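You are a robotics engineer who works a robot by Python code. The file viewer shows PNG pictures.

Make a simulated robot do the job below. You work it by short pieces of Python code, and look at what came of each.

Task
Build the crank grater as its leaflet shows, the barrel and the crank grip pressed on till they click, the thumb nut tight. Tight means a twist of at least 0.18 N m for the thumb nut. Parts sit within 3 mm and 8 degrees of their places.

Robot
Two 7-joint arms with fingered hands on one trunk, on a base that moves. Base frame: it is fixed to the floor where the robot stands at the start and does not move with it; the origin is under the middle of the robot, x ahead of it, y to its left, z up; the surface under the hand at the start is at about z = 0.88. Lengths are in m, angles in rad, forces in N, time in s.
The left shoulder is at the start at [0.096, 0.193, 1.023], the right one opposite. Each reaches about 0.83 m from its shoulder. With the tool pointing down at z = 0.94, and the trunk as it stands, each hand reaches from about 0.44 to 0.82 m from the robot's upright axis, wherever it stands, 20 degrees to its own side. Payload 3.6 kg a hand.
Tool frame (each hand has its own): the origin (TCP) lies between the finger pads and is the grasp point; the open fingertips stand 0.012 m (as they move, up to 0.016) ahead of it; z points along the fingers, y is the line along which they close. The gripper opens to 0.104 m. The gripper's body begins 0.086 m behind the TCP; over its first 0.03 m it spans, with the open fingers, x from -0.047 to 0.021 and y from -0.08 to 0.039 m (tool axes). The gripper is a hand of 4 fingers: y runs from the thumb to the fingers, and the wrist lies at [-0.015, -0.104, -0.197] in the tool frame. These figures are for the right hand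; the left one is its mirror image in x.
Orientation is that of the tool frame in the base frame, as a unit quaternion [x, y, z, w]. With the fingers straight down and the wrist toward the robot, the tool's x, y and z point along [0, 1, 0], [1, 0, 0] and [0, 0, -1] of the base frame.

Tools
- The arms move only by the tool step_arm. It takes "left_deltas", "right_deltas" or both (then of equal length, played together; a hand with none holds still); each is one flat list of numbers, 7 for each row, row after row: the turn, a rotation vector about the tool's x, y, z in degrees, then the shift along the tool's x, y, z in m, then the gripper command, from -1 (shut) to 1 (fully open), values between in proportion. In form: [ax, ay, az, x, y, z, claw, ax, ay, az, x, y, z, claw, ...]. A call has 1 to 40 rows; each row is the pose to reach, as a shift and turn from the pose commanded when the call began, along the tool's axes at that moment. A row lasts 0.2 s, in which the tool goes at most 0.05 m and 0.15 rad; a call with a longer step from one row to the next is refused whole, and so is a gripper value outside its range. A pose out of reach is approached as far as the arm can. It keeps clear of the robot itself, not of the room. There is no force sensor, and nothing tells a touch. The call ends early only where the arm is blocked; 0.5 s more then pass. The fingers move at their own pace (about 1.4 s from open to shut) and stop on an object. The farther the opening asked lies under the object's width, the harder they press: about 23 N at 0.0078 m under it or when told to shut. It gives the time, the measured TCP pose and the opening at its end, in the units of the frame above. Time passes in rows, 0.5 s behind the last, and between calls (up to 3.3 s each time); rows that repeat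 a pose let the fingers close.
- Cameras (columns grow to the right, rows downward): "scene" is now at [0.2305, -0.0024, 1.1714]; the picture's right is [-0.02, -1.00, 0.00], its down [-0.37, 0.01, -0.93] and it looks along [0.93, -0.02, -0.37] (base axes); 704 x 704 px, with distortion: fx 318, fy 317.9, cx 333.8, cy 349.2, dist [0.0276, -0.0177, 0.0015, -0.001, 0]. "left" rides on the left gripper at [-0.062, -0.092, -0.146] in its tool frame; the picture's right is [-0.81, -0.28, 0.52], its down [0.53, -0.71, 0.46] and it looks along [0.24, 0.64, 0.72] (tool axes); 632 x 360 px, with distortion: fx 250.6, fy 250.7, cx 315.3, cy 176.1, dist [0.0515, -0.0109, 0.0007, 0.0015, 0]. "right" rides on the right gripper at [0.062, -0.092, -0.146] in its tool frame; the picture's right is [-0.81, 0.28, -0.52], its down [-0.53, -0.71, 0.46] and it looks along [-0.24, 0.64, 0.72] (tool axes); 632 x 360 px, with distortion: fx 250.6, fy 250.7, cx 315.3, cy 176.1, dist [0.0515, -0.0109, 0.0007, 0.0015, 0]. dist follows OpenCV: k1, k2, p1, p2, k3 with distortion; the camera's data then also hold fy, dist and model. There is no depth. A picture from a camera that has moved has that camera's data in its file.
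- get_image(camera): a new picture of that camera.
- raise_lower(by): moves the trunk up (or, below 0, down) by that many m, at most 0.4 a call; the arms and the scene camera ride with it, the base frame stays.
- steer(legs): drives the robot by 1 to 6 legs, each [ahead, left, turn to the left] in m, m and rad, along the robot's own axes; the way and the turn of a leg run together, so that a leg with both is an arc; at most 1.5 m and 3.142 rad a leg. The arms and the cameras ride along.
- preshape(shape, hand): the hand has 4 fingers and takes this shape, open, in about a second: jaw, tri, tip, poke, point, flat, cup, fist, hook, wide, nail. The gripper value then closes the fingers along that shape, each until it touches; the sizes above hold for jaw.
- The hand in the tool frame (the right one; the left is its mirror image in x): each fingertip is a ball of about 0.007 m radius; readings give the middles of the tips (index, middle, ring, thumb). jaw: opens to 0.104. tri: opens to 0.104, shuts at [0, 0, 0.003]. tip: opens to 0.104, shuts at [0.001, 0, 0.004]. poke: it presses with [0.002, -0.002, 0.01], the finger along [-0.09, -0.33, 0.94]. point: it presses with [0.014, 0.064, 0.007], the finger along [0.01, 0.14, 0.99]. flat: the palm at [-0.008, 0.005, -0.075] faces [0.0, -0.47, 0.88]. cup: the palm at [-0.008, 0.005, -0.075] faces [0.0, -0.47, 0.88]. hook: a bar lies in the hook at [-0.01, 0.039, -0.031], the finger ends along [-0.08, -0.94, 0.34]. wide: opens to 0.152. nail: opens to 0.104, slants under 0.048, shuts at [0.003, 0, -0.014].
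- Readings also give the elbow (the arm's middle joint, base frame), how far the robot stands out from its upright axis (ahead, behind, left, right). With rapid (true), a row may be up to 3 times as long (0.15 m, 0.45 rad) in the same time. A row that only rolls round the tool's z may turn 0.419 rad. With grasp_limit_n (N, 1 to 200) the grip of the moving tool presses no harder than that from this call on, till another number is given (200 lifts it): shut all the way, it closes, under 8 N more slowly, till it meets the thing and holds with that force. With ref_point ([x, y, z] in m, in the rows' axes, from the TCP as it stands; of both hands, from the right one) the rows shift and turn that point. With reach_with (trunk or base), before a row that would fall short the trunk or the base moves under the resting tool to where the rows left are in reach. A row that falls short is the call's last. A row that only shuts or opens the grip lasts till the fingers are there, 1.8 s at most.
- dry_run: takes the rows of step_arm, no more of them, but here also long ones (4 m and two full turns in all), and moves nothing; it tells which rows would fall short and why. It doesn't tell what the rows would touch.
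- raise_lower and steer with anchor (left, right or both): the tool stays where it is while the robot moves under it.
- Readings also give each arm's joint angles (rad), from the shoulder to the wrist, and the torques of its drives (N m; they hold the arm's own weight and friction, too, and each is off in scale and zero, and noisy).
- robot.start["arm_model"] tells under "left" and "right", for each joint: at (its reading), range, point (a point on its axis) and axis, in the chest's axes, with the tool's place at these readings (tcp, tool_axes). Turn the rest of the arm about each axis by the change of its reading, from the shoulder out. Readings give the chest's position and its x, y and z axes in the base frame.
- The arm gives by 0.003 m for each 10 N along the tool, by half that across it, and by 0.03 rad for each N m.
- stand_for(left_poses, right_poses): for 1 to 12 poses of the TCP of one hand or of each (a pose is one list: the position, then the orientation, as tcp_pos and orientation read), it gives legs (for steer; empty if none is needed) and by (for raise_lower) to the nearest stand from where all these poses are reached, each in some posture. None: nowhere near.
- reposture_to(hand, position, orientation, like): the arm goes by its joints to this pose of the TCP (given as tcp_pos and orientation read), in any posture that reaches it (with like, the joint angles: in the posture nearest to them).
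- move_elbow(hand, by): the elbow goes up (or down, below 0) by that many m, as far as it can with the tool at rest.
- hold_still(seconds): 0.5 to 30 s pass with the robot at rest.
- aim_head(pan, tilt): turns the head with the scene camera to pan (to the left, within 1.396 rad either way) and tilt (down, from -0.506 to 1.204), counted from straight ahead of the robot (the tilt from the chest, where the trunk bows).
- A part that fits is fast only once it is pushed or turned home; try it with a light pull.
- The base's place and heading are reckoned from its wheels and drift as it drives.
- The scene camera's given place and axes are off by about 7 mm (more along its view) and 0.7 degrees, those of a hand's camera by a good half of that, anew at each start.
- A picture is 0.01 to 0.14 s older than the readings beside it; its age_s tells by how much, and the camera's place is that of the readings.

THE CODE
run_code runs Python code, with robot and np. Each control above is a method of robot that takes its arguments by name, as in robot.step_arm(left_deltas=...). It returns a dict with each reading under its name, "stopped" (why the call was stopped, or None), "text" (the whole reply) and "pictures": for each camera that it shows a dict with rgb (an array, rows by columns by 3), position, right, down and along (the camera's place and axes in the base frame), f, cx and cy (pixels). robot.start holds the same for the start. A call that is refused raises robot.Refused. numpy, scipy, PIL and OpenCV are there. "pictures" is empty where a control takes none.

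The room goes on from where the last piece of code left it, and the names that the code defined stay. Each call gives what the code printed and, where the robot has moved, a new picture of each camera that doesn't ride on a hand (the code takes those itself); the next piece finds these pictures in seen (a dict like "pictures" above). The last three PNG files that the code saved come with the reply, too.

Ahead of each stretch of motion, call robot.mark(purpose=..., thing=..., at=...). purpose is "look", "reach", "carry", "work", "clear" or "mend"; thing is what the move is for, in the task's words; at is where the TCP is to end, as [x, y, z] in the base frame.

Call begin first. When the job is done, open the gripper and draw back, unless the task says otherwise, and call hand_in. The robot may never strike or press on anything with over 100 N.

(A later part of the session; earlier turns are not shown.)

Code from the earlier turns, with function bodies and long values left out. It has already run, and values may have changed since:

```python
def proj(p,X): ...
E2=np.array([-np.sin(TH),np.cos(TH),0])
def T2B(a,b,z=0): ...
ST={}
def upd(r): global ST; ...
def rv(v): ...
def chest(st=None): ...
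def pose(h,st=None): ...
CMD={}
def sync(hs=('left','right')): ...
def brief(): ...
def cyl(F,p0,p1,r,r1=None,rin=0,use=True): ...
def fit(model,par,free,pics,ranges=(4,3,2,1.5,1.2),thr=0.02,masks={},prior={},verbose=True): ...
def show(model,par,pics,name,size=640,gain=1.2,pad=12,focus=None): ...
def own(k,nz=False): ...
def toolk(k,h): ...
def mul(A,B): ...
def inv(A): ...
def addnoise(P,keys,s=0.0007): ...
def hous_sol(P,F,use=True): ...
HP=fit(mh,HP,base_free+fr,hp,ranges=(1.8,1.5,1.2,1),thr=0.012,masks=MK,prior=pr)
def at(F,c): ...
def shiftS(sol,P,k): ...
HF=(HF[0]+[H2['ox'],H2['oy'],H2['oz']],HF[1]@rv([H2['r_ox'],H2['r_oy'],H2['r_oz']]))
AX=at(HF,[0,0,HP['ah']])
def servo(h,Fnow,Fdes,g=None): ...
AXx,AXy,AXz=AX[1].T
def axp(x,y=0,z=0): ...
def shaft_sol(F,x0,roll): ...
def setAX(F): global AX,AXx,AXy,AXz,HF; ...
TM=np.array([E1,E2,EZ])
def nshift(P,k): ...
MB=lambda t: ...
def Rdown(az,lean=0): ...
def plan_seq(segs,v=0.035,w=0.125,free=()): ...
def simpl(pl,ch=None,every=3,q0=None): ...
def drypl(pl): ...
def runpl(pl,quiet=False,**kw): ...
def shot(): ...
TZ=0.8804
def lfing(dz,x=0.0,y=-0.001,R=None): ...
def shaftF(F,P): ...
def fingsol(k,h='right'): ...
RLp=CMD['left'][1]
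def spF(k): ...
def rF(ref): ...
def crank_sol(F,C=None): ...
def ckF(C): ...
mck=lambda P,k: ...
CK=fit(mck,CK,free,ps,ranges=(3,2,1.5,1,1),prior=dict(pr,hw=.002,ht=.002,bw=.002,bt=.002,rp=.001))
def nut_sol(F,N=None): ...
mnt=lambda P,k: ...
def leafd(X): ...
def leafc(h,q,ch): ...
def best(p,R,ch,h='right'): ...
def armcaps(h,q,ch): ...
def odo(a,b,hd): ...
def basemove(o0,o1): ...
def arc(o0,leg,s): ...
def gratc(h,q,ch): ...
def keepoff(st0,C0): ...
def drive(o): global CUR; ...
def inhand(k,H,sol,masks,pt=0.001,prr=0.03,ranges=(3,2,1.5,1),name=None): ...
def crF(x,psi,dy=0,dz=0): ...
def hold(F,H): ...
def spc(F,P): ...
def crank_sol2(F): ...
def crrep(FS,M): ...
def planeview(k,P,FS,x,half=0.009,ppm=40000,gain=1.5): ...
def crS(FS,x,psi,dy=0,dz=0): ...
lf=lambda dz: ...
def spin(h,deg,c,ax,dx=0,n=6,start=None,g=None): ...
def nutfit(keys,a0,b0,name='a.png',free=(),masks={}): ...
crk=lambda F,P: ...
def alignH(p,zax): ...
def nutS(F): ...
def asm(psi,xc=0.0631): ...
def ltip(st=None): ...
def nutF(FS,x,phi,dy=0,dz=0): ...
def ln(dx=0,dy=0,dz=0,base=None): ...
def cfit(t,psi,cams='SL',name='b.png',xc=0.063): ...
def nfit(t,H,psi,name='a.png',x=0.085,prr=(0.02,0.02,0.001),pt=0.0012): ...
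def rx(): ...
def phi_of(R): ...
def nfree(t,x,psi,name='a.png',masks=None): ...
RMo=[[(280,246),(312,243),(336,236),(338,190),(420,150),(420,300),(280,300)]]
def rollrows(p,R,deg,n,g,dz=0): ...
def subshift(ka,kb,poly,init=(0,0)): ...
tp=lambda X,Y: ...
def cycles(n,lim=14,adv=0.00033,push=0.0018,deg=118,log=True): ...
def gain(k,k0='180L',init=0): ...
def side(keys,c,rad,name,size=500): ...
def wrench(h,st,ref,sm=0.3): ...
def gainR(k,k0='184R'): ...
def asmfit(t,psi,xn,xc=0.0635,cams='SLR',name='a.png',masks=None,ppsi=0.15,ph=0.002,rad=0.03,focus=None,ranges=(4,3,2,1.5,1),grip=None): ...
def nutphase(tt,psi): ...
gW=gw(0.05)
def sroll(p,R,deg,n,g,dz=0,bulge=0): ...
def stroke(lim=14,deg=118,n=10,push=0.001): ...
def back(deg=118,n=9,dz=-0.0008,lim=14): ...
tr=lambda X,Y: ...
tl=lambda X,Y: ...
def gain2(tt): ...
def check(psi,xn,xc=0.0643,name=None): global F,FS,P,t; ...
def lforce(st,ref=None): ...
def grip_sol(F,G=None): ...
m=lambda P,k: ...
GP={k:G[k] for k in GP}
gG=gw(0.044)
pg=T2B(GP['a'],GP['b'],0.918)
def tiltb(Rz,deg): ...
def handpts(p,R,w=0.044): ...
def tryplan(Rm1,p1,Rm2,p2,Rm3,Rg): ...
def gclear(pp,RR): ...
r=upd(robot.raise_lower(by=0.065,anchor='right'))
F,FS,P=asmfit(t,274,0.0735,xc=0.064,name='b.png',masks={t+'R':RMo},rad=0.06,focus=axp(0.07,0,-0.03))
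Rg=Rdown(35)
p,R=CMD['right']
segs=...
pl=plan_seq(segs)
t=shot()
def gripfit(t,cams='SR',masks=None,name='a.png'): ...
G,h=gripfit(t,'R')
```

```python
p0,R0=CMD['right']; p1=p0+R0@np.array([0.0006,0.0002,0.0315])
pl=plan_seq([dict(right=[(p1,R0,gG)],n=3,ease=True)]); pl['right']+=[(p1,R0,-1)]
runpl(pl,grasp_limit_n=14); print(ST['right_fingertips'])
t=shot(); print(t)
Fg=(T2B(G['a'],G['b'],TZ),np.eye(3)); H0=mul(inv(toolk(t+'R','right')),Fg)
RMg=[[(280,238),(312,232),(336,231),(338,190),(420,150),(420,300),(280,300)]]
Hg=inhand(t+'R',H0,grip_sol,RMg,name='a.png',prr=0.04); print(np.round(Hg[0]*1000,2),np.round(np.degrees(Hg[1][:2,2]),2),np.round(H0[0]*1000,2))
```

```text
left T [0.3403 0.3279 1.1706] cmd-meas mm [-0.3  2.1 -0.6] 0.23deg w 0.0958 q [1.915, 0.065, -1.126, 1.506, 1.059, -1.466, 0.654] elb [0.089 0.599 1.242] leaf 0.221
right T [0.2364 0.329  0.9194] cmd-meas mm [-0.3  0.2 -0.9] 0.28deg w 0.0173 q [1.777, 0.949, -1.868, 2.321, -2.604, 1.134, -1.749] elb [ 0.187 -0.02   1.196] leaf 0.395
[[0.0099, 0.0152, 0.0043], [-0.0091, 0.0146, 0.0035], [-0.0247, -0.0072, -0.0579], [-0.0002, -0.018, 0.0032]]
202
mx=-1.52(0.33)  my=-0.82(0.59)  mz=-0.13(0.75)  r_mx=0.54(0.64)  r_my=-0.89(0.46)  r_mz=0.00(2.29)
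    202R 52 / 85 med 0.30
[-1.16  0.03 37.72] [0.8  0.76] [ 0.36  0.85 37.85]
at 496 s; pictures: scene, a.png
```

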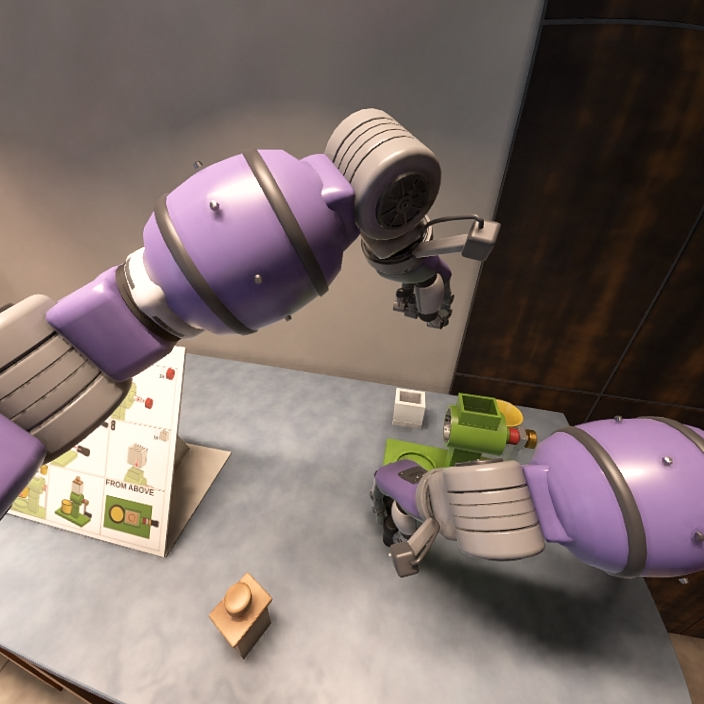

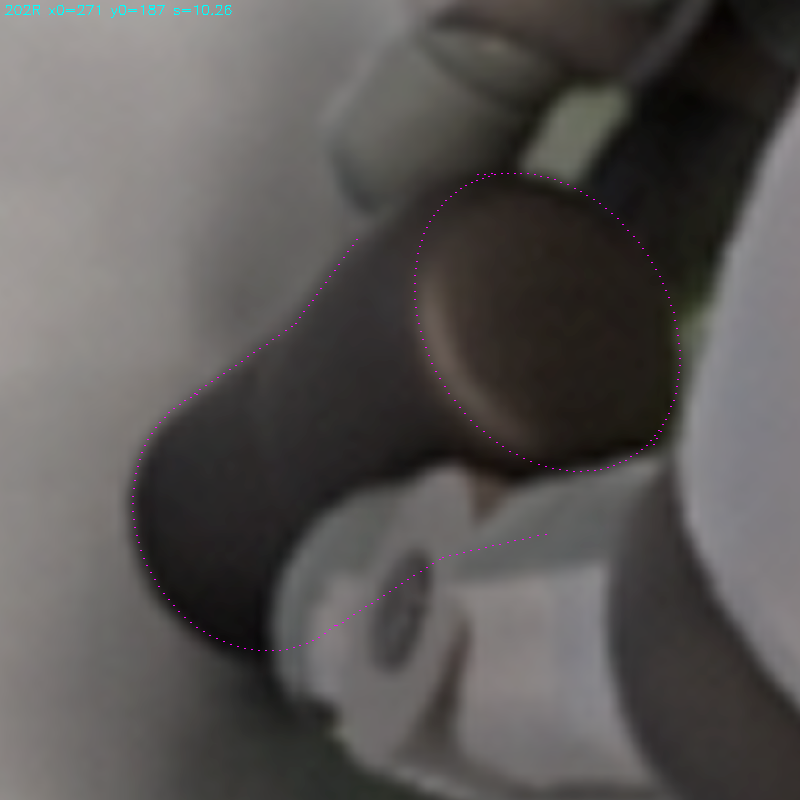

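```python
Hgq=alignH(Hg[0],-Hg[1][:,2])   # origin: grip's open end, z toward the pin
FSa=FS; PHI=-88
def pinF(FS,psi,x,phi,dy=0,dz=0):
    f=np.radians(psi); return nutF(FS,x,phi,dy=CK['Lp']*np.cos(f)+dy,dz=CK['Lp']*np.sin(f)+dz)
tgt=hold(pinF(FS,275.8,0.104,PHI),Hgq); p0,R0=CMD['right']
segs=[dict(right=[(p0+[0,0,0.02],R0,-1)],n=2),
      dict(right=[(T2B(0.232,0.21,0.975),tiltb(Rdown(20),22),-1),(T2B(0.28,0.065,0.985),tiltb(Rdown(-35),55),-1)],v=0.04,w=0.145),
      dict(left=[lfing(0.06,x=0,y=0)],right=[(tgt[0]+AXx*0.015+AXz*0.008,tgt[1],-1)],v=0.04,w=0.145),
      dict(left=[lfing(0.01,x=0,y=0)],right=[tgt],n=3,ease=True)]
pl=plan_seq(segs); print(len(pl['right'])); q=simpl(pl,every=3); print(drypl(pl)); print([float(round(gclear(a,b),3)) for a,b,_ in pl['right']]); print([np.round(AX[1].T@(a+b@Hgq[0]-AX[0])*1000).tolist() for a,b,_ in pl['right'][8::2]])
```

```text
24
0  | l [0.34 0.33 1.17] [ 1.9  0.1 -1.1  1.5  1.1 -1.5  0.7] e0.000 elb[0.09 0.6  1.24] leaf 0.159 | r [0.24 0.33 0.93] [ 1.8  1.  -1.9  2.3 -2.6  1.1 -1.8] e0.000 elb[ 0.19 -0.02  1.2 ] leaf 0.282 | arms 0.117
3  | l [0.34 0.33 1.17] [ 1.9  0.1 -1.1  1.5  1.1 -1.5  0.7] e0.000 elb[0.09 0.6  1.24] leaf 0.159 | r [0.23 0.26 0.96] [ 1.8  1.4 -1.8  2.5 -2.6  0.9 -1.7] e0.000 elb[ 0.09 -0.12  1.22] leaf 0.357 | arms 0.137
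6  | l [0.34 0.33 1.17] [ 1.9  0.1 -1.1  1.5  1.1 -1.5  0.7] e0.000 elb[0.09 0.6  1.24] leaf 0.159 | r [0.24 0.18 0.98] [ 1.8  1.8 -1.8  2.4 -2.4  0.5 -1.7] e0.000 elb[-0.01 -0.17  1.24] leaf 0.441 | arms 0.194
9  | l [0.34 0.33 1.17] [ 1.9  0.1 -1.1  1.5  1.1 -1.5  0.7] e0.000 elb[0.09 0.6  1.24] leaf 0.159 | r [0.26 0.12 0.98] [ 1.7  1.9 -1.8  2.3 -1.9  0.4 -1.9] e0.000 elb[-0.04 -0.17  1.25] leaf 0.502 | arms 0.236
12  | l [0.34 0.33 1.17] [ 1.9  0.1 -1.1  1.5  1.1 -1.5  0.7] e0.000 elb[0.09 0.6  1.24] leaf 0.159 | r [0.28 0.06 0.98] [ 1.8  1.9 -1.8  2.1 -1.4  0.5 -2. ] e0.000 elb[-0.06 -0.18  1.25] leaf 0.562 | arms 0.275
15  | l [0.33 0.3  1.15] [ 1.9  0.  -1.2  1.6  1.  -1.5  0.7] e0.000 elb[0.09 0.59 1.23] leaf 0.156 | r [0.31 0.07 0.97] [ 1.8  1.7 -1.8  1.8 -1.   0.7 -2. ] e0.000 elb[-0.   -0.17  1.23] leaf 0.566 | arms 0.250
18  | l [0.31 0.28 1.12] [ 1.8  0.  -1.2  1.6  0.9 -1.5  0.8] e0.000 elb[0.09 0.58 1.21] leaf 0.155 | r [0.35 0.07 0.96] [ 1.8  1.5 -1.9  1.4 -0.6  1.  -2. ] e0.000 elb[ 0.06 -0.14  1.22] leaf 0.566 | arms 0.225
21  | l [0.3  0.26 1.09] [ 1.8 -0.  -1.3  1.6  0.9 -1.4  0.9] e0.000 elb[0.09 0.57 1.2 ] leaf 0.149 | r [0.37 0.08 0.95] [ 1.7  1.4 -1.9  1.2 -0.3  1.1 -2. ] e0.000 elb[ 0.1  -0.12  1.21] leaf 0.566 | arms 0.200
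23  | l [0.3  0.26 1.06] [ 1.7 -0.  -1.3  1.7  0.8 -1.4  0.9] e0.000 elb[0.09 0.57 1.18] leaf 0.143 | r [0.37 0.09 0.95] [ 1.7  1.4 -1.9  1.2 -0.3  1.1 -2. ] e0.000 elb[ 0.1  -0.12  1.2 ] leaf 0.564 | arms 0.177
True
[0.063, 0.063, 0.042, 0.038, 0.039, 0.034, 0.027, 0.022, 0.021, 0.033, 0.04, 0.055, 0.074, 0.072, 0.071, 0.064, 0.059, 0.058, 0.059, 0.06, 0.061, 0.056, 0.051, 0.046]
[[65.0, -106.0, -66.0], [98.0, -93.0, -60.0], [132.0, -79.0, -53.0], [127.0, -60.0, -56.0], [124.0, -39.0, -58.0], [121.0, -17.0, -60.0], [119.0, 7.0, -62.0], [109.0, 7.0, -67.0]]
at 496 s; pictures: scene
```

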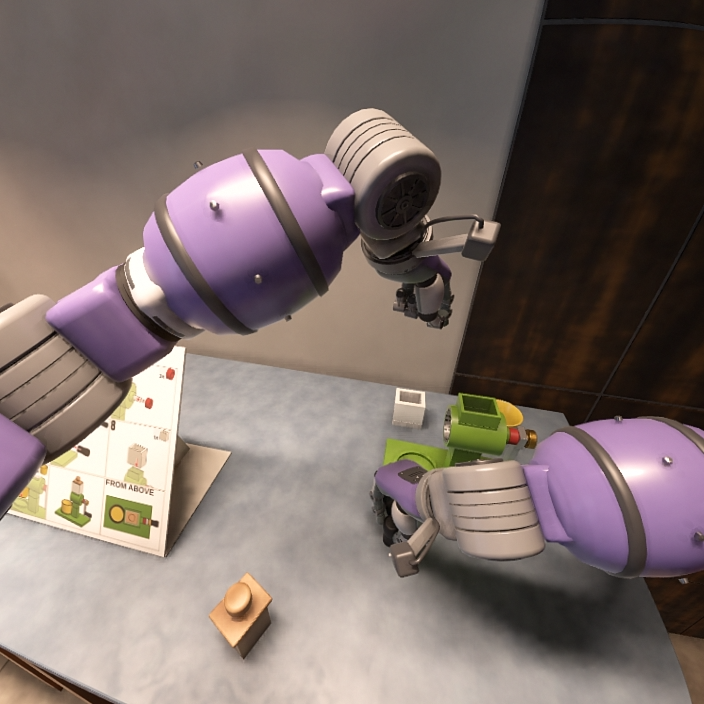

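```python
robot.mark(purpose='carry',thing='crank grip',at=[float(x) for x in tgt[0]])
runpl(pl,grasp_limit_n=14); refL=ST; refR=ST; print(ltip(),ST['right_fingertips'])
t=shot(); print(t)
def gfit(t,H,psi,name='a.png',pt=0.0015,prr=0.03,x=0.1,rad=0.04,masks=None):
    keys=[t+c for c in 'SLR']; F0=mul(toolk(t+'R','right'),H)
    P=dict(ox=0.,oy=0.,oz=0.,r_ox=0.,r_oy=0.,r_oz=0.,x0=0.0343,sy=0.,sz=-0.0004,xc=0.0638,xn=0.0733,xs=0.0526,r_psi=np.radians(psi),mx=0.,my=0.,mz=0.,r_mx=0.,r_my=0.)
    pr=dict(ox=.002,oy=.002,oz=.001,r_ox=.008,r_oy=.008,r_oz=.03,x0=.001,sy=.0003,sz=.0003,xc=.0015,xn=.0015,xs=.001,r_psi=.1,mx=pt,my=pt,mz=pt,r_mx=prr,r_my=prr)
    P,fr,p2=addnoise(P,keys,0.002); pr.update(p2)
    FH=lambda P:(HF[0]+[P['ox'],P['oy'],P['oz']],HF[1]@rv([P['r_ox'],P['r_oy'],P['r_oz']]))
    FM=lambda P:(F0[0]+np.array([P['mx'],P['my'],P['mz']]),F0[1]@rv([P['r_mx'],P['r_my'],0]))
    occ={k:fingsol(k,'right')+fingsol(k,'left') for k in keys}
    def m(P,k):
        F=FH(P); FS=at(shaftF(F,P),[0,0,HP['ah']]); C=crS(FS,P['xc'],np.degrees(P['r_psi'])); M=FM(P)
        s=hous_sol(HP,F)+shaft_sol(shaftF(F,P),P['x0'],P['r_psi'])+[cyl(FS,[P['xs'],0,0],[P['xs']+0.011,0,0],0.0119,use=[1,4,5])]+crank_sol(C)+nutS(nutF(FS,P['xn'],0))+grip_sol((M[0],M[1]@np.diag([1,-1,-1.])))
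        return shiftS(s+occ[k],P,k)
    ps={k:own(k) for k in keys}
    P=fit(m,P,list(P),ps,ranges=(4,3,2,1.5,1),masks=masks or {t+'R':RMg},prior=pr,thr=0.015,verbose=False)
    print(t,' '.join('%s=%.2f'%(n,np.degrees(P[n]) if n.startswith('r_') else P[n]*1000) for n in P if not n.startswith('n_')))
    F=FH(P); FS=at(shaftF(F,P),[0,0,HP['ah']]); M=FM(P); psi=np.degrees(P['r_psi']); Pn=pinF(FS,psi,0,0)[0]
    print('   grip end vs pin (x,y,z mm)',np.round(FS[1].T@(M[0]-Pn)*1000,2),'tilt',np.round(np.degrees(-(FS[1].T@M[1][:,2])[1:]),2),'gap to bar %.1f'%(((M[0]-FS[0])@FS[1][:,0]-P['xc']-CK['bt'])*1000))
    if name: show(m,P,ps,name,focus=(Pn+FS[1][:,0]*x,rad),size=530)
    return F,FS,M,P,psi
F,FS,M,P,psi=gfit(t,Hgq,275.8)
```

```text
left T [0.304  0.2619 1.055 ] cmd-meas mm [-0.1  0.3  0.2] 0.23deg w 0.0958 q [1.726, -0.009, -1.325, 1.649, 0.822, -1.391, 0.895] elb [0.091 0.573 1.179] leaf 0.198
right T [0.3668 0.0863 0.9479] cmd-meas mm [ 0.1  0.2 -0.9] 0.33deg w 0.0162 q [1.682, 1.363, -1.908, 1.215, -0.342, 1.101, -2.007] elb [ 0.1   -0.116  1.205] leaf 0.751
[ 1.2  1.7 42.2] [[0.0082, 0.0156, 0.0042], [-0.0089, 0.0151, 0.0039], [-0.0256, -0.0037, -0.0663], [-0.0005, -0.0161, 0.0027]]
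203
203 ox=-0.10 oy=0.06 oz=0.16 r_ox=-0.10 r_oy=-0.07 r_oz=-0.30 x0=34.77 sy=0.34 sz=-0.52 xc=63.68 xn=73.29 xs=52.71 r_psi=275.95 mx=0.39 my=-1.28 mz=-0.07 r_mx=0.27 r_my=-0.79
   grip end vs pin (x,y,z mm) [104.56   0.48   1.21] tilt [ 1.09 -0.16] gap to bar 32.9
at 501 s; pictures: scene, a.png
```

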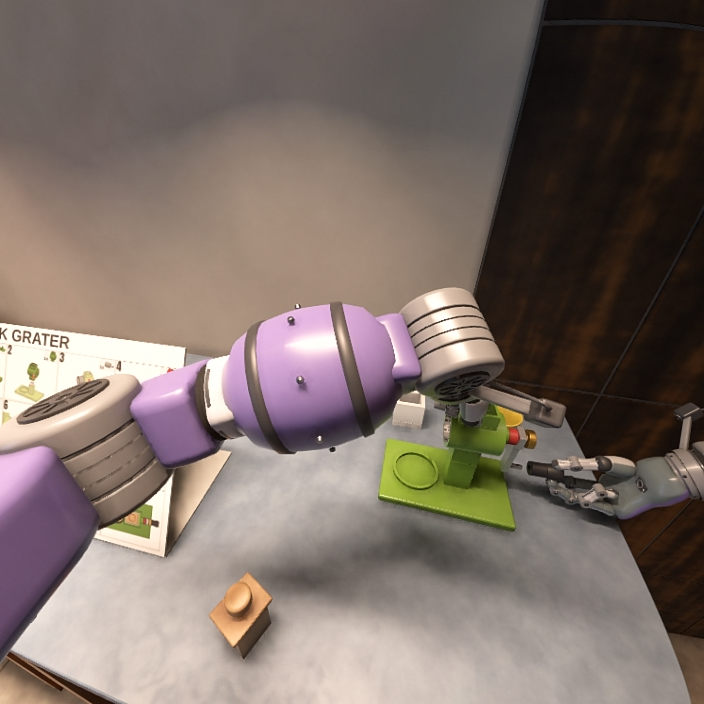

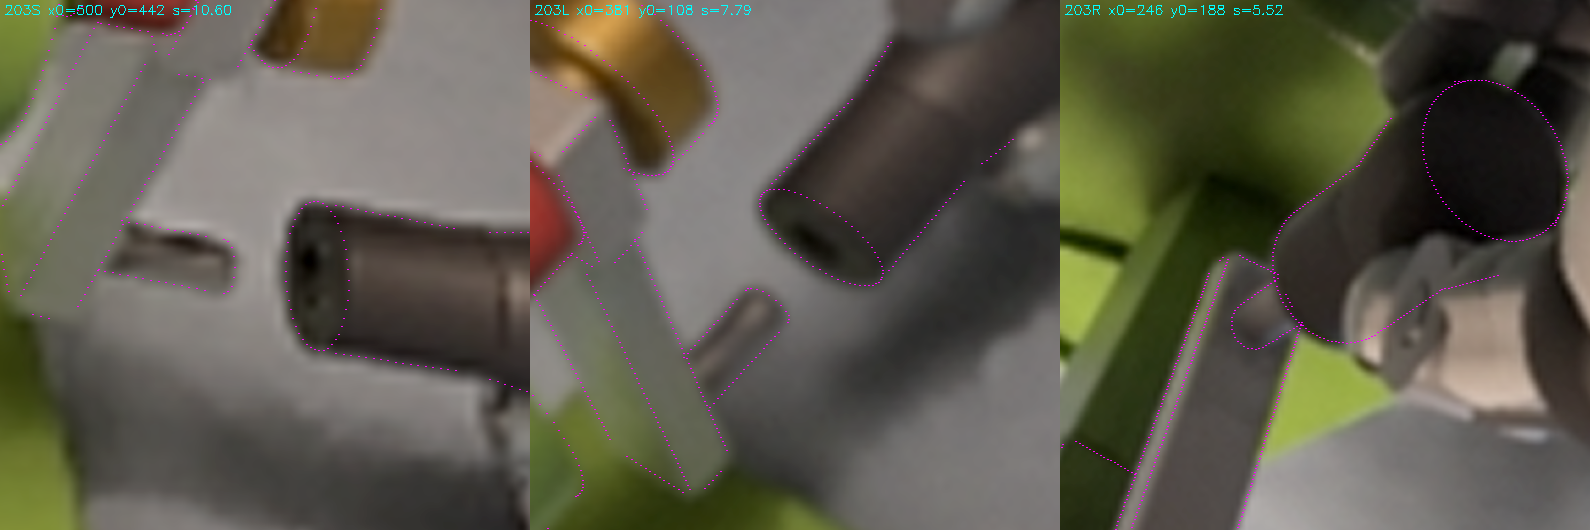

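```python
Hgq=mul(inv(toolk(t+'R','right')),M)
tg=servo('right',M,pinF(FS,psi,0.0938,PHI))
runpl(plan_seq([dict(right=[tg],n=3,ease=True)]),quiet=True,grasp_limit_n=14); print(wrench('right',ST,refR)[0])
t=shot(); F,FS,M,P,psi=gfit(t,Hgq,psi,prr=0.015,x=0.092,rad=0.03)
```

```text
[-0.4  0.2 -0.3]
204 ox=-0.11 oy=-0.54 oz=0.12 r_ox=-0.18 r_oy=-0.05 r_oz=-0.29 x0=33.76 sy=0.32 sz=-0.38 xc=63.65 xn=73.27 xs=52.74 r_psi=275.89 mx=0.28 my=-0.20 mz=-0.11 r_mx=-0.13 r_my=-0.46
   grip end vs pin (x,y,z mm) [94.45  1.1  -0.17] tilt [0.51 0.11] gap to bar 22.8
at 502 s; pictures: scene, a.png
```

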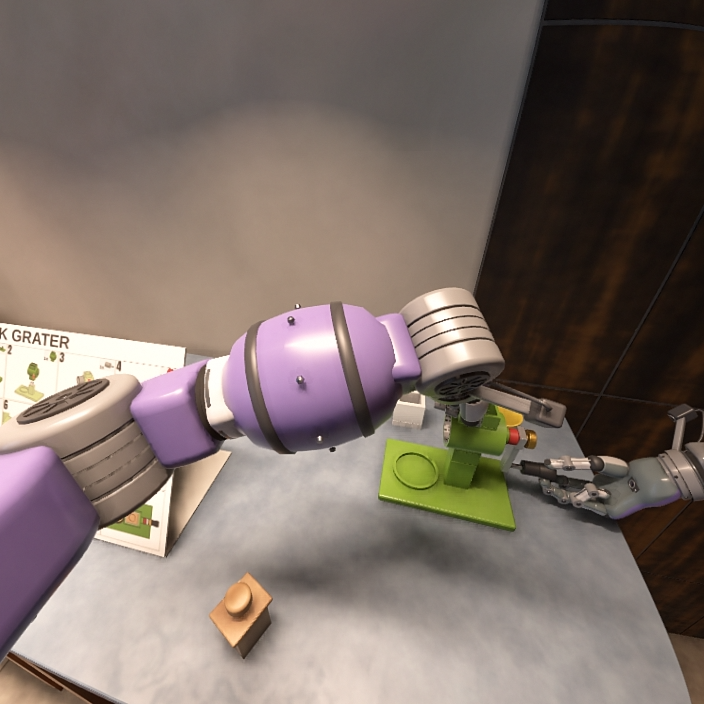

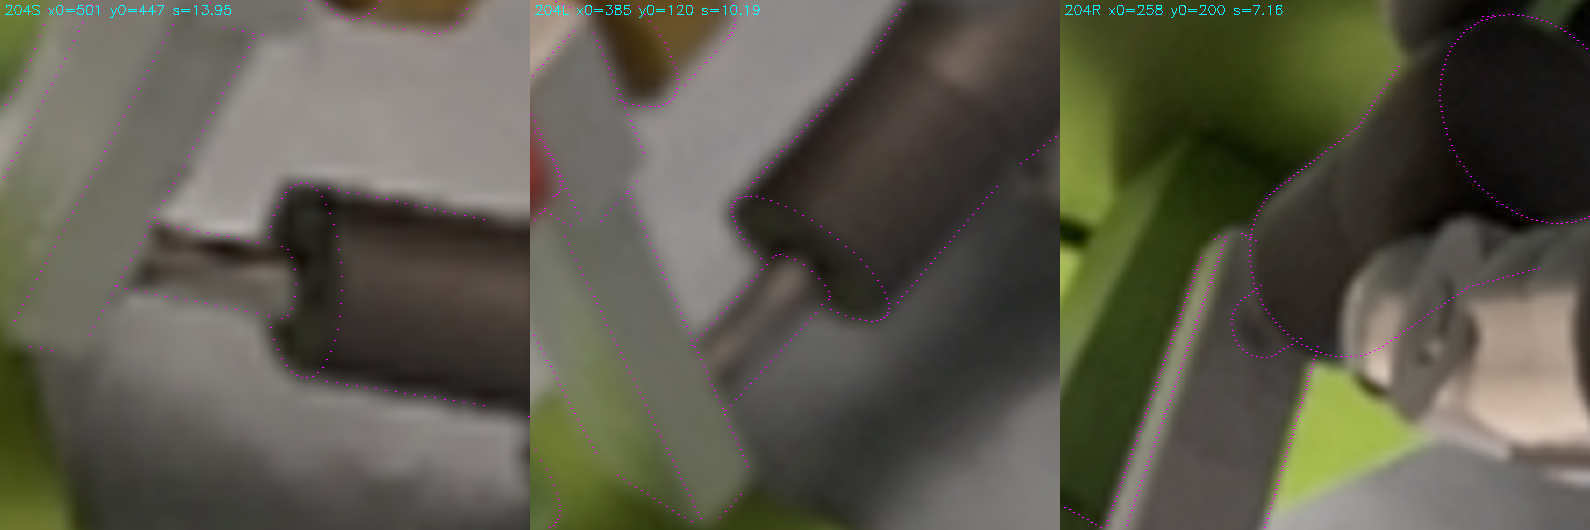

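```python
Hgq=mul(inv(toolk(t+'R','right')),M); refR=ST
def gx():
    p,R=mul(pose('right'),Hgq); return np.round(AX[1].T@(p-AX[0])*1000,1)
p0,R0=CMD['right']; p0=p0-AXy*0.0009; print(gx())
runpl({'right':[(p0-AXx*0.001,R0,-1),(p0-AXx*0.004,R0,-1),(p0-AXx*0.007,R0,-1)]},quiet=True,grasp_limit_n=14); f=wrench('right',ST,refR)[0]; print(gx(),f)
for i in range(3):
    if f[0]<-2.5: break
    p0,R0=CMD['right']; runpl({'right':[(p0-AXx*0.0025,R0,-1),(p0-AXx*0.005,R0,-1)]},quiet=True,grasp_limit_n=14); f=wrench('right',ST,refR)[0]; print(gx(),f)
t=shot(); F,FS,M,P,psi=gfit(t,Hgq,psi,prr=0.015,x=0.08,rad=0.03)
```

```text
[ 96.2   6.8 -70.4]
[ 88.1   7.3 -70.3] [-0.6 -0.3 -0. ]
[ 82.8   8.3 -70.3] [-1.2  0.9 -0.3]
[ 78.    6.3 -69.4] [-0.8  0.2  1.2]
[ 74.5   7.7 -72.1] [-3.2  1.1  0.3]
205 ox=-0.65 oy=-0.60 oz=0.24 r_ox=-0.21 r_oy=-0.03 r_oz=-0.14 x0=34.60 sy=0.31 sz=-0.59 xc=62.85 xn=72.42 xs=52.03 r_psi=275.40 mx=0.40 my=0.18 mz=-0.28 r_mx=-0.24 r_my=0.25
   grip end vs pin (x,y,z mm) [73.43  0.64 -0.89] tilt [0.19 0.4 ] gap to bar 2.6
at 505 s; pictures: scene, a.png
```

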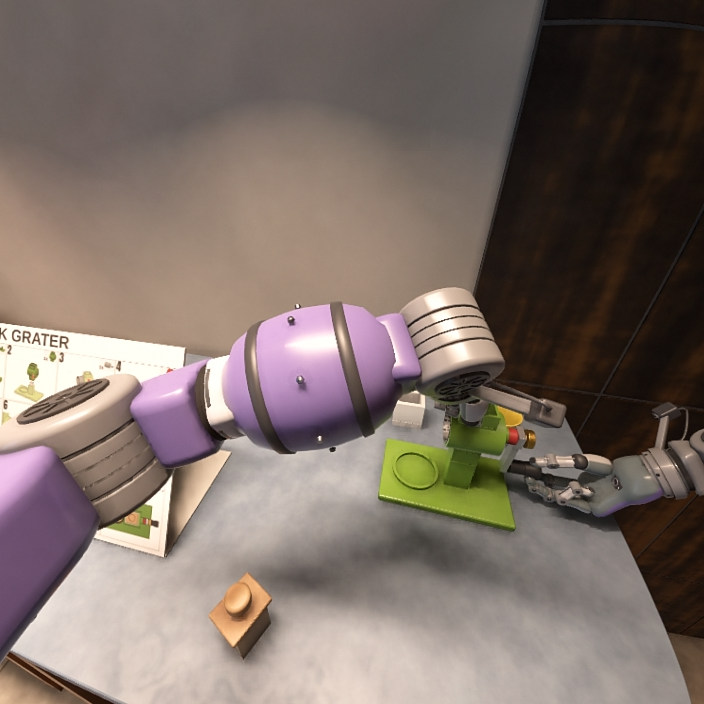

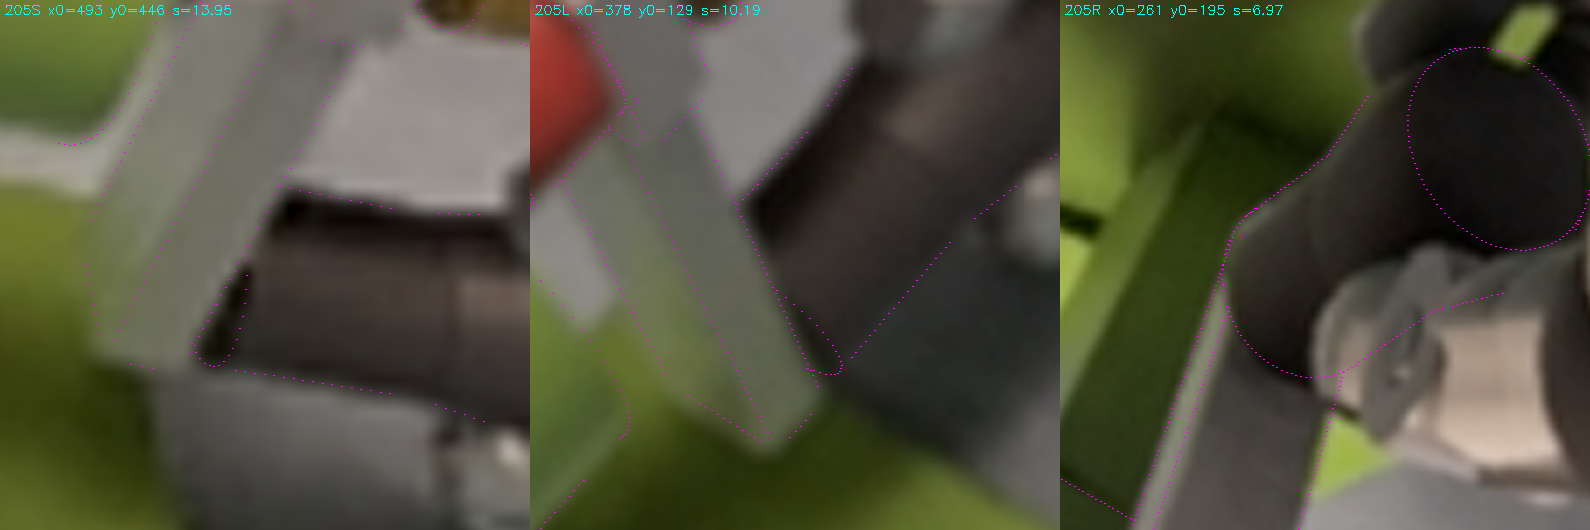

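```python
robot.mark(purpose='work',thing='crank grip',at=[float(x) for x in pose('right')[0]-AXx*0.004])
p0,R0=CMD['right']
pl=plan_seq([dict(left=[ln(-0.001,-0.003,-0.009)],right=[(p0,R0,-1)],n=2),dict(left=[ln(-0.001,-0.004,-0.024)],right=[(p0,R0,-1)],n=3)])
runpl(pl,quiet=True,grasp_limit_n=200); print('left',ltip(),lforce(ST),'right',gx(),wrench('right',ST,refR)[0],ST['right_grip_width'])
for i in range(2):
    p0,R0=CMD['right']; runpl({'right':[(p0-AXx*0.0015,R0,-1),(p0-AXx*0.003,R0,-1)]},quiet=True,grasp_limit_n=200); f=wrench('right',ST,refR)[0]; print(gx(),f,ST['right_grip_width'],'left',lforce(ST))
    t=shot(); F,FS,M,P,psi=gfit(t,Hgq,psi,prr=0.015,x=0.08,rad=0.03)
```

```text
left [ 1.3  1.6 28.7] [  4.    3.2 -14. ] right [ 73.9   6.1 -70.8] [-2.9  1.2  1.5] 0.0147
[ 73.5   6.3 -70.9] [-5.2  1.1  3. ] 0.0144 left [  4.2   0.6 -14.8]
206 ox=-0.61 oy=-0.05 oz=0.34 r_ox=-0.67 r_oy=0.31 r_oz=-0.08 x0=34.07 sy=0.20 sz=-0.35 xc=63.00 xn=72.11 xs=51.62 r_psi=274.44 mx=0.38 my=-0.49 mz=-0.81 r_mx=0.36 r_my=-0.15
   grip end vs pin (x,y,z mm) [73.67  0.72 -1.1 ] tilt [0.39 0.3 ] gap to bar 2.6
[ 72.9   5.7 -71.3] [-8.6  1.2  3. ] 0.0149 left [  4.1  -0.7 -15.2]
207 ox=0.08 oy=-0.37 oz=0.64 r_ox=-0.56 r_oy=0.27 r_oz=-0.04 x0=35.72 sy=0.34 sz=-0.53 xc=62.62 xn=71.91 xs=51.52 r_psi=274.68 mx=-0.17 my=0.05 mz=-1.40 r_mx=0.68 r_my=-0.29
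   grip end vs pin (x,y,z mm) [71.57  0.73 -1.13] tilt [ 0.36 -0.03] gap to bar 0.9
at 508 s; pictures: scene, a.png
```

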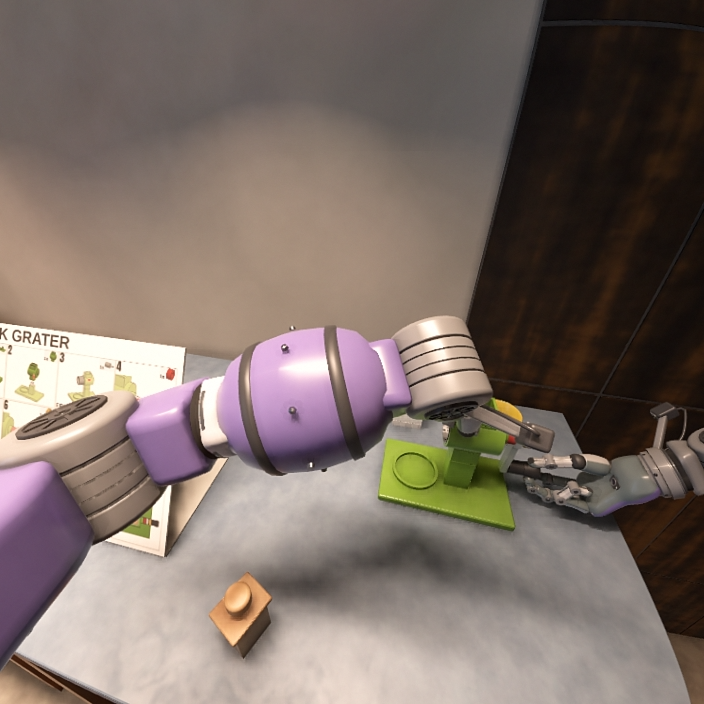

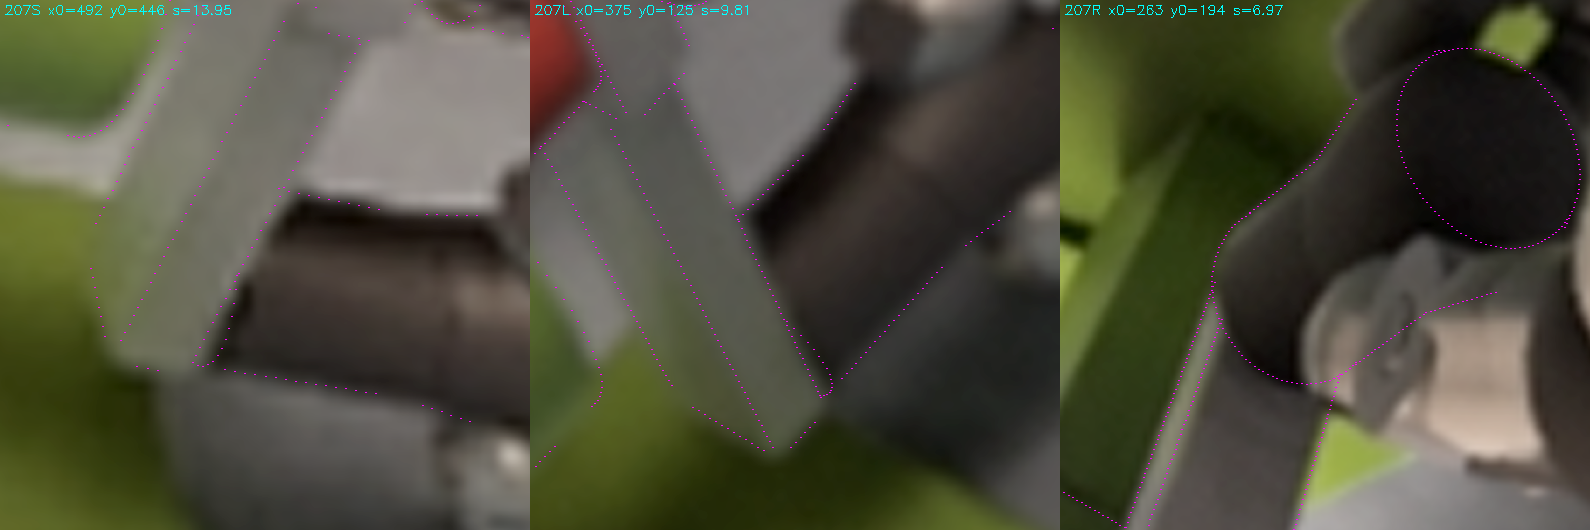

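```python
ts=lambda X,Y:(492+X/13.95,446+Y/13.95); tl=lambda X,Y:(375+(X-530)/9.81,125+Y/9.81)
pSb=[ts(200,40),ts(370,40),ts(290,160),ts(180,300),ts(170,380),ts(70,380),ts(90,220)]; pSg=[ts(330,170),ts(480,190),ts(480,400),ts(300,380)]
pLb=[tl(600,110),tl(700,90),tl(715,200),tl(780,360),tl(810,430),tl(770,470),tl(690,400)]; pLg=[tl(790,170),tl(840,110),tl(940,150),tl(980,210),tl(900,300),tl(830,260)]
eS=(proj(own('207S'),axp(0.081,0.007,-0.069))-proj(own('207S'),axp(0.080,0.007,-0.069)))[0]; eL=(proj(own('207L'),axp(0.081,0.007,-0.069))-proj(own('207L'),axp(0.080,0.007,-0.069)))[0]
def ggap(tt):
    out=[]
    for c,pb,pg_,ee in (('S',pSb,pSg,eS),('L',pLb,pLg,eL)):
        X=axp(0.075,0.007,-0.069); i0=(proj(own(tt+c),X)-proj(own('207'+c),X))[0]
        b,r1=subshift('207'+c,tt+c,pb,init=i0); g,r2=subshift('207'+c,tt+c,pg_,init=i0); out.append('%s %.2f (bar %.2f; rms %.1f %.1f)'%(c,(g-b)@ee/(ee@ee),b@ee/(ee@ee),r1,r2))
    print(tt,'grip-bar since 207:',*out)
for k in ('205','206'): ggap(k)
for i in range(2):
    p0,R0=CMD['right']; runpl({'right':[(p0-AXx*0.002,R0,-1),(p0-AXx*0.004,R0,-1)]},quiet=True,grasp_limit_n=200); f=wrench('right',ST,refR)[0]; print(gx(),f,ST['right_grip_width'],'left',lforce(ST))
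    t=shot(); ggap(t)
F,FS,M,P,psi=gfit(t,Hgq,psi,prr=0.015,x=0.08,rad=0.03,pt=0.003)
```

```text
205 grip-bar since 207: S 1.19 (bar 0.69; rms 3.4 3.2) L -0.37 (bar -0.42; rms 4.9 2.4)
206 grip-bar since 207: S -0.19 (bar 0.72; rms 2.1 3.1) L -0.54 (bar 1.41; rms 2.2 1.7)
[ 72.6   6.5 -71.4] [-12.4   2.2   4.3] 0.0153 left [  4.4  -0.4 -16. ]
208 grip-bar since 207: S -0.24 (bar -0.44; rms 3.1 2.4) L -0.26 (bar -0.44; rms 1.8 1.1)
[ 71.4   7.6 -71.1] [-16.3   4.1   2.5] 0.0156 left [  4.6  -0.4 -16.4]
209 grip-bar since 207: S 0.45 (bar -1.50; rms 3.8 5.3) L -0.10 (bar -1.94; rms 2.2 1.5)
209 ox=-0.35 oy=0.11 oz=0.01 r_ox=-0.65 r_oy=0.49 r_oz=0.08 x0=36.28 sy=0.30 sz=-0.60 xc=62.73 xn=72.31 xs=52.06 r_psi=275.31 mx=0.40 my=-2.20 mz=-0.14 r_mx=0.18 r_my=-0.12
   grip end vs pin (x,y,z mm) [71.9   0.42 -1.37] tilt [-0.25  0.79] gap to bar 1.1
at 510 s; pictures: scene, a.png
```

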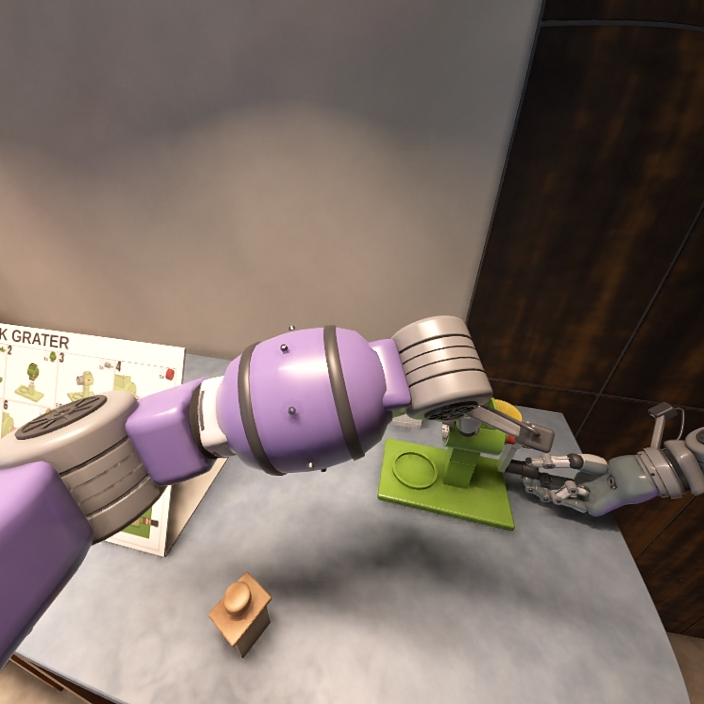

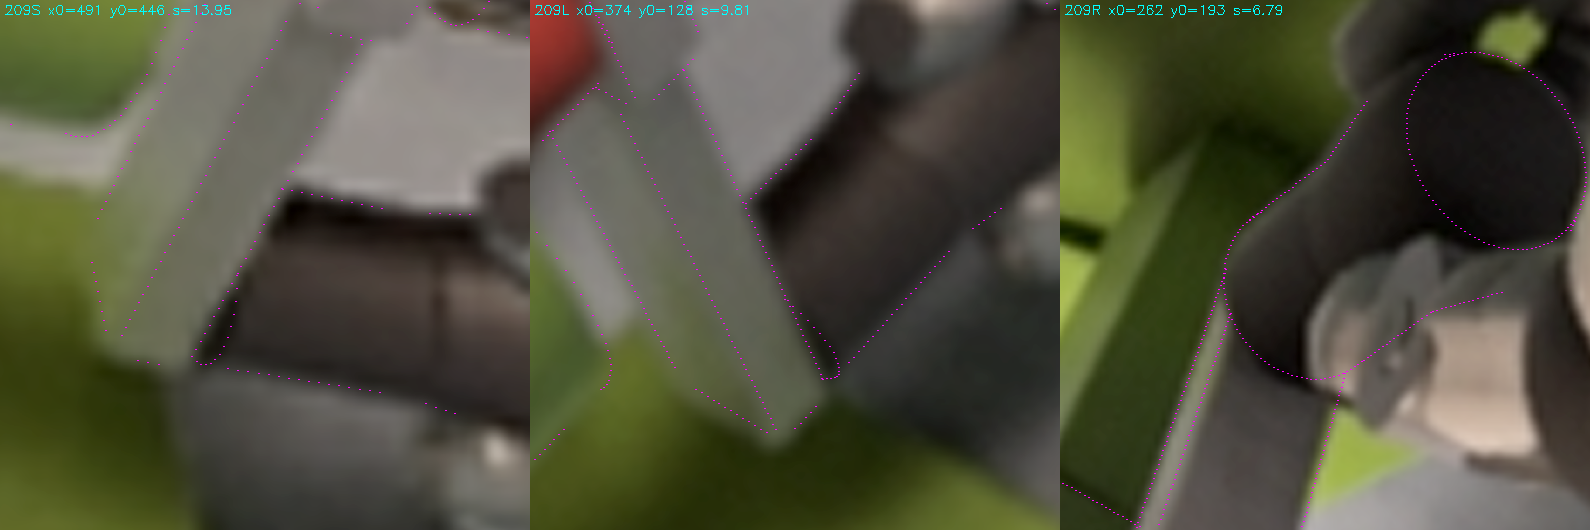

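```python
for i in range(2):
    p0,R0=CMD['right']; pl={'right':[(p0-AXx*0.0022,R0,-1),(p0-AXx*0.0045,R0,-1)]}
    if i==0: pl['left']=[ln(0,-0.0005,-0.0035),ln(0,-0.001,-0.007)]
    runpl(pl,quiet=True,grasp_limit_n=200); f=wrench('right',ST,refR)[0]; print(gx(),f,ST['right_grip_width'],'left',ltip(),lforce(ST))
    t=shot(); ggap(t)
F,FS,M,P,psi=gfit(t,Hgq,psi,prr=0.015,x=0.08,rad=0.03,pt=0.003)
```

```text
[ 69.7   5.6 -71.6] [-20.2   4.8   2.9] 0.0165 left [ 3.   1.1 31.2] [  6.7   1.7 -23.9]
210 grip-bar since 207: S -1.08 (bar -2.32; rms 4.8 4.3) L 0.26 (bar -3.11; rms 2.6 1.7)
[ 69.5   7.  -72.4] [-25.1   6.2   1.3] 0.0165 left [ 3.   0.4 31.2] [  5.6   0.5 -23.7]
211 grip-bar since 207: S -0.77 (bar -3.29; rms 6.3 6.2) L 0.73 (bar -4.40; rms 2.9 2.3)
211 ox=-0.02 oy=0.50 oz=-0.25 r_ox=-0.66 r_oy=1.32 r_oz=0.12 x0=33.49 sy=0.32 sz=-0.67 xc=62.85 xn=72.53 xs=52.07 r_psi=275.11 mx=0.26 my=-3.11 mz=0.03 r_mx=0.33 r_my=-0.01
   grip end vs pin (x,y,z mm) [72.14  0.34 -1.73] tilt [-0.89  1.65] gap to bar 1.3
at 511 s; pictures: scene, a.png
```

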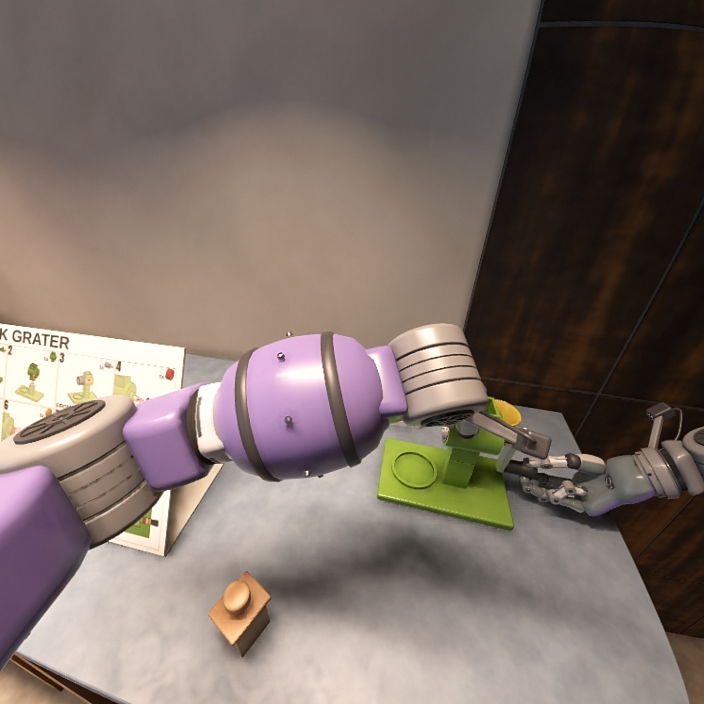

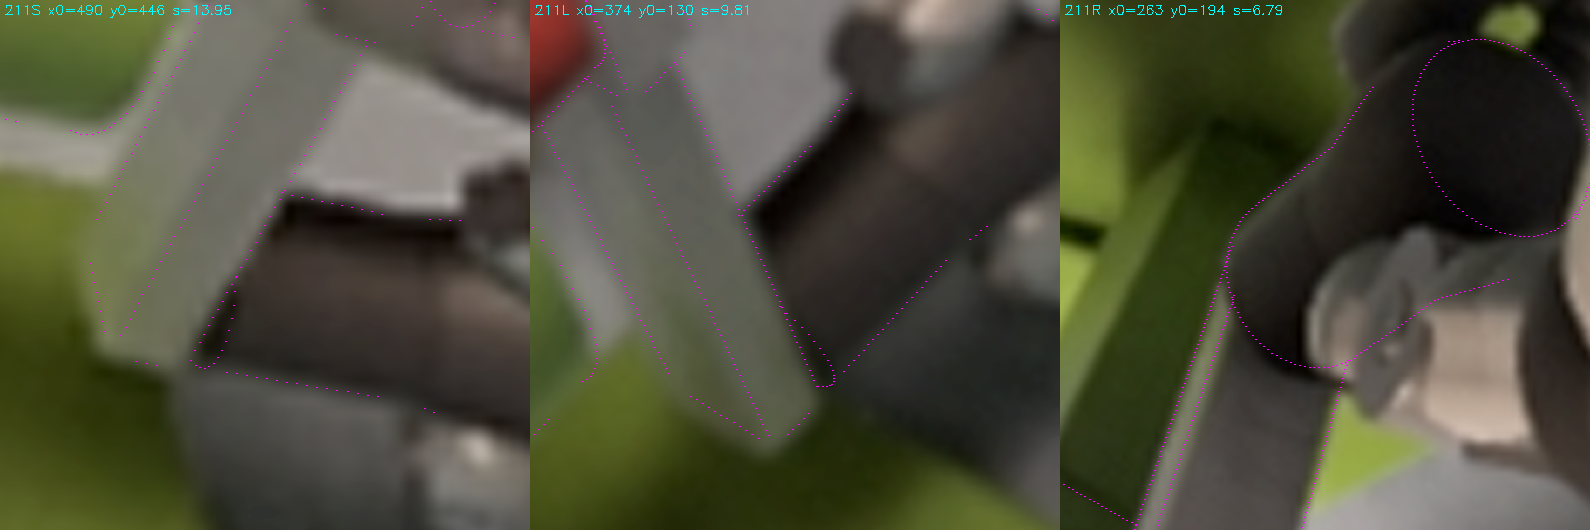

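```python
p0,R0=CMD['right']
runpl(plan_seq([dict(right=[(p0+AXx*0.019,R0,-1)],left=[ln(0,0.001,0.006)],n=5)]),quiet=True,grasp_limit_n=200); f=wrench('right',ST,refR)[0]; print(gx(),f,ST['right_grip_width'],'left',lforce(ST))
t=shot(); ggap(t); tA=t
for i in range(4):
    p0,R0=CMD['right']; runpl({'right':[(p0+AXx*0.002,R0,-1),(p0+AXx*0.004,R0,-1)]},quiet=True,grasp_limit_n=200); f=wrench('right',ST,refR)[0]; print(gx(),f,ST['right_grip_width'])
    t=shot(); ggap(t)
    if f[0]>6 or gx()[0]>78: break
F,FS,M,P,psi=gfit(t,Hgq,psi,prr=0.015,x=0.08,rad=0.03,pt=0.003)
```

```text
[ 72.7   7.9 -70.2] [-6.2  1.5  2.1] 0.016 left [  2.5  -2.3 -17.5]
212 grip-bar since 207: S 0.14 (bar 0.75; rms 2.4 2.4) L 0.01 (bar 0.47; rms 1.6 1.2)
[ 73.8   6.7 -70.1] [-2.1 -0.7  1.4] 0.0157
213 grip-bar since 207: S 0.32 (bar 1.09; rms 2.3 2.0) L -0.04 (bar -0.38; rms 1.9 1.1)
[ 74.4   6.8 -69.7] [3.1 0.  0.5] 0.0153
214 grip-bar since 207: S 0.67 (bar 1.51; rms 4.9 2.6) L -0.28 (bar 0.39; rms 1.5 2.0)
[ 82.5   6.8 -69.6] [ 0.5 -0.6  0.3] 0.0151
215 grip-bar since 207: S -1.41 (bar 1.51; rms 3.6 8.4) L -0.86 (bar -1.24; rms 4.3 5.2)
215 ox=0.39 oy=-0.43 oz=0.16 r_ox=-0.55 r_oy=-0.10 r_oz=-0.54 x0=33.83 sy=0.27 sz=-0.35 xc=63.85 xn=73.19 xs=52.59 r_psi=275.17 mx=-0.03 my=-1.61 mz=-1.72 r_mx=0.20 r_my=0.28
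   grip end vs pin (x,y,z mm) [81.61  0.67 -0.77] tilt [ 0.19 -0.18] gap to bar 9.7
at 515 s; pictures: scene, a.png
```

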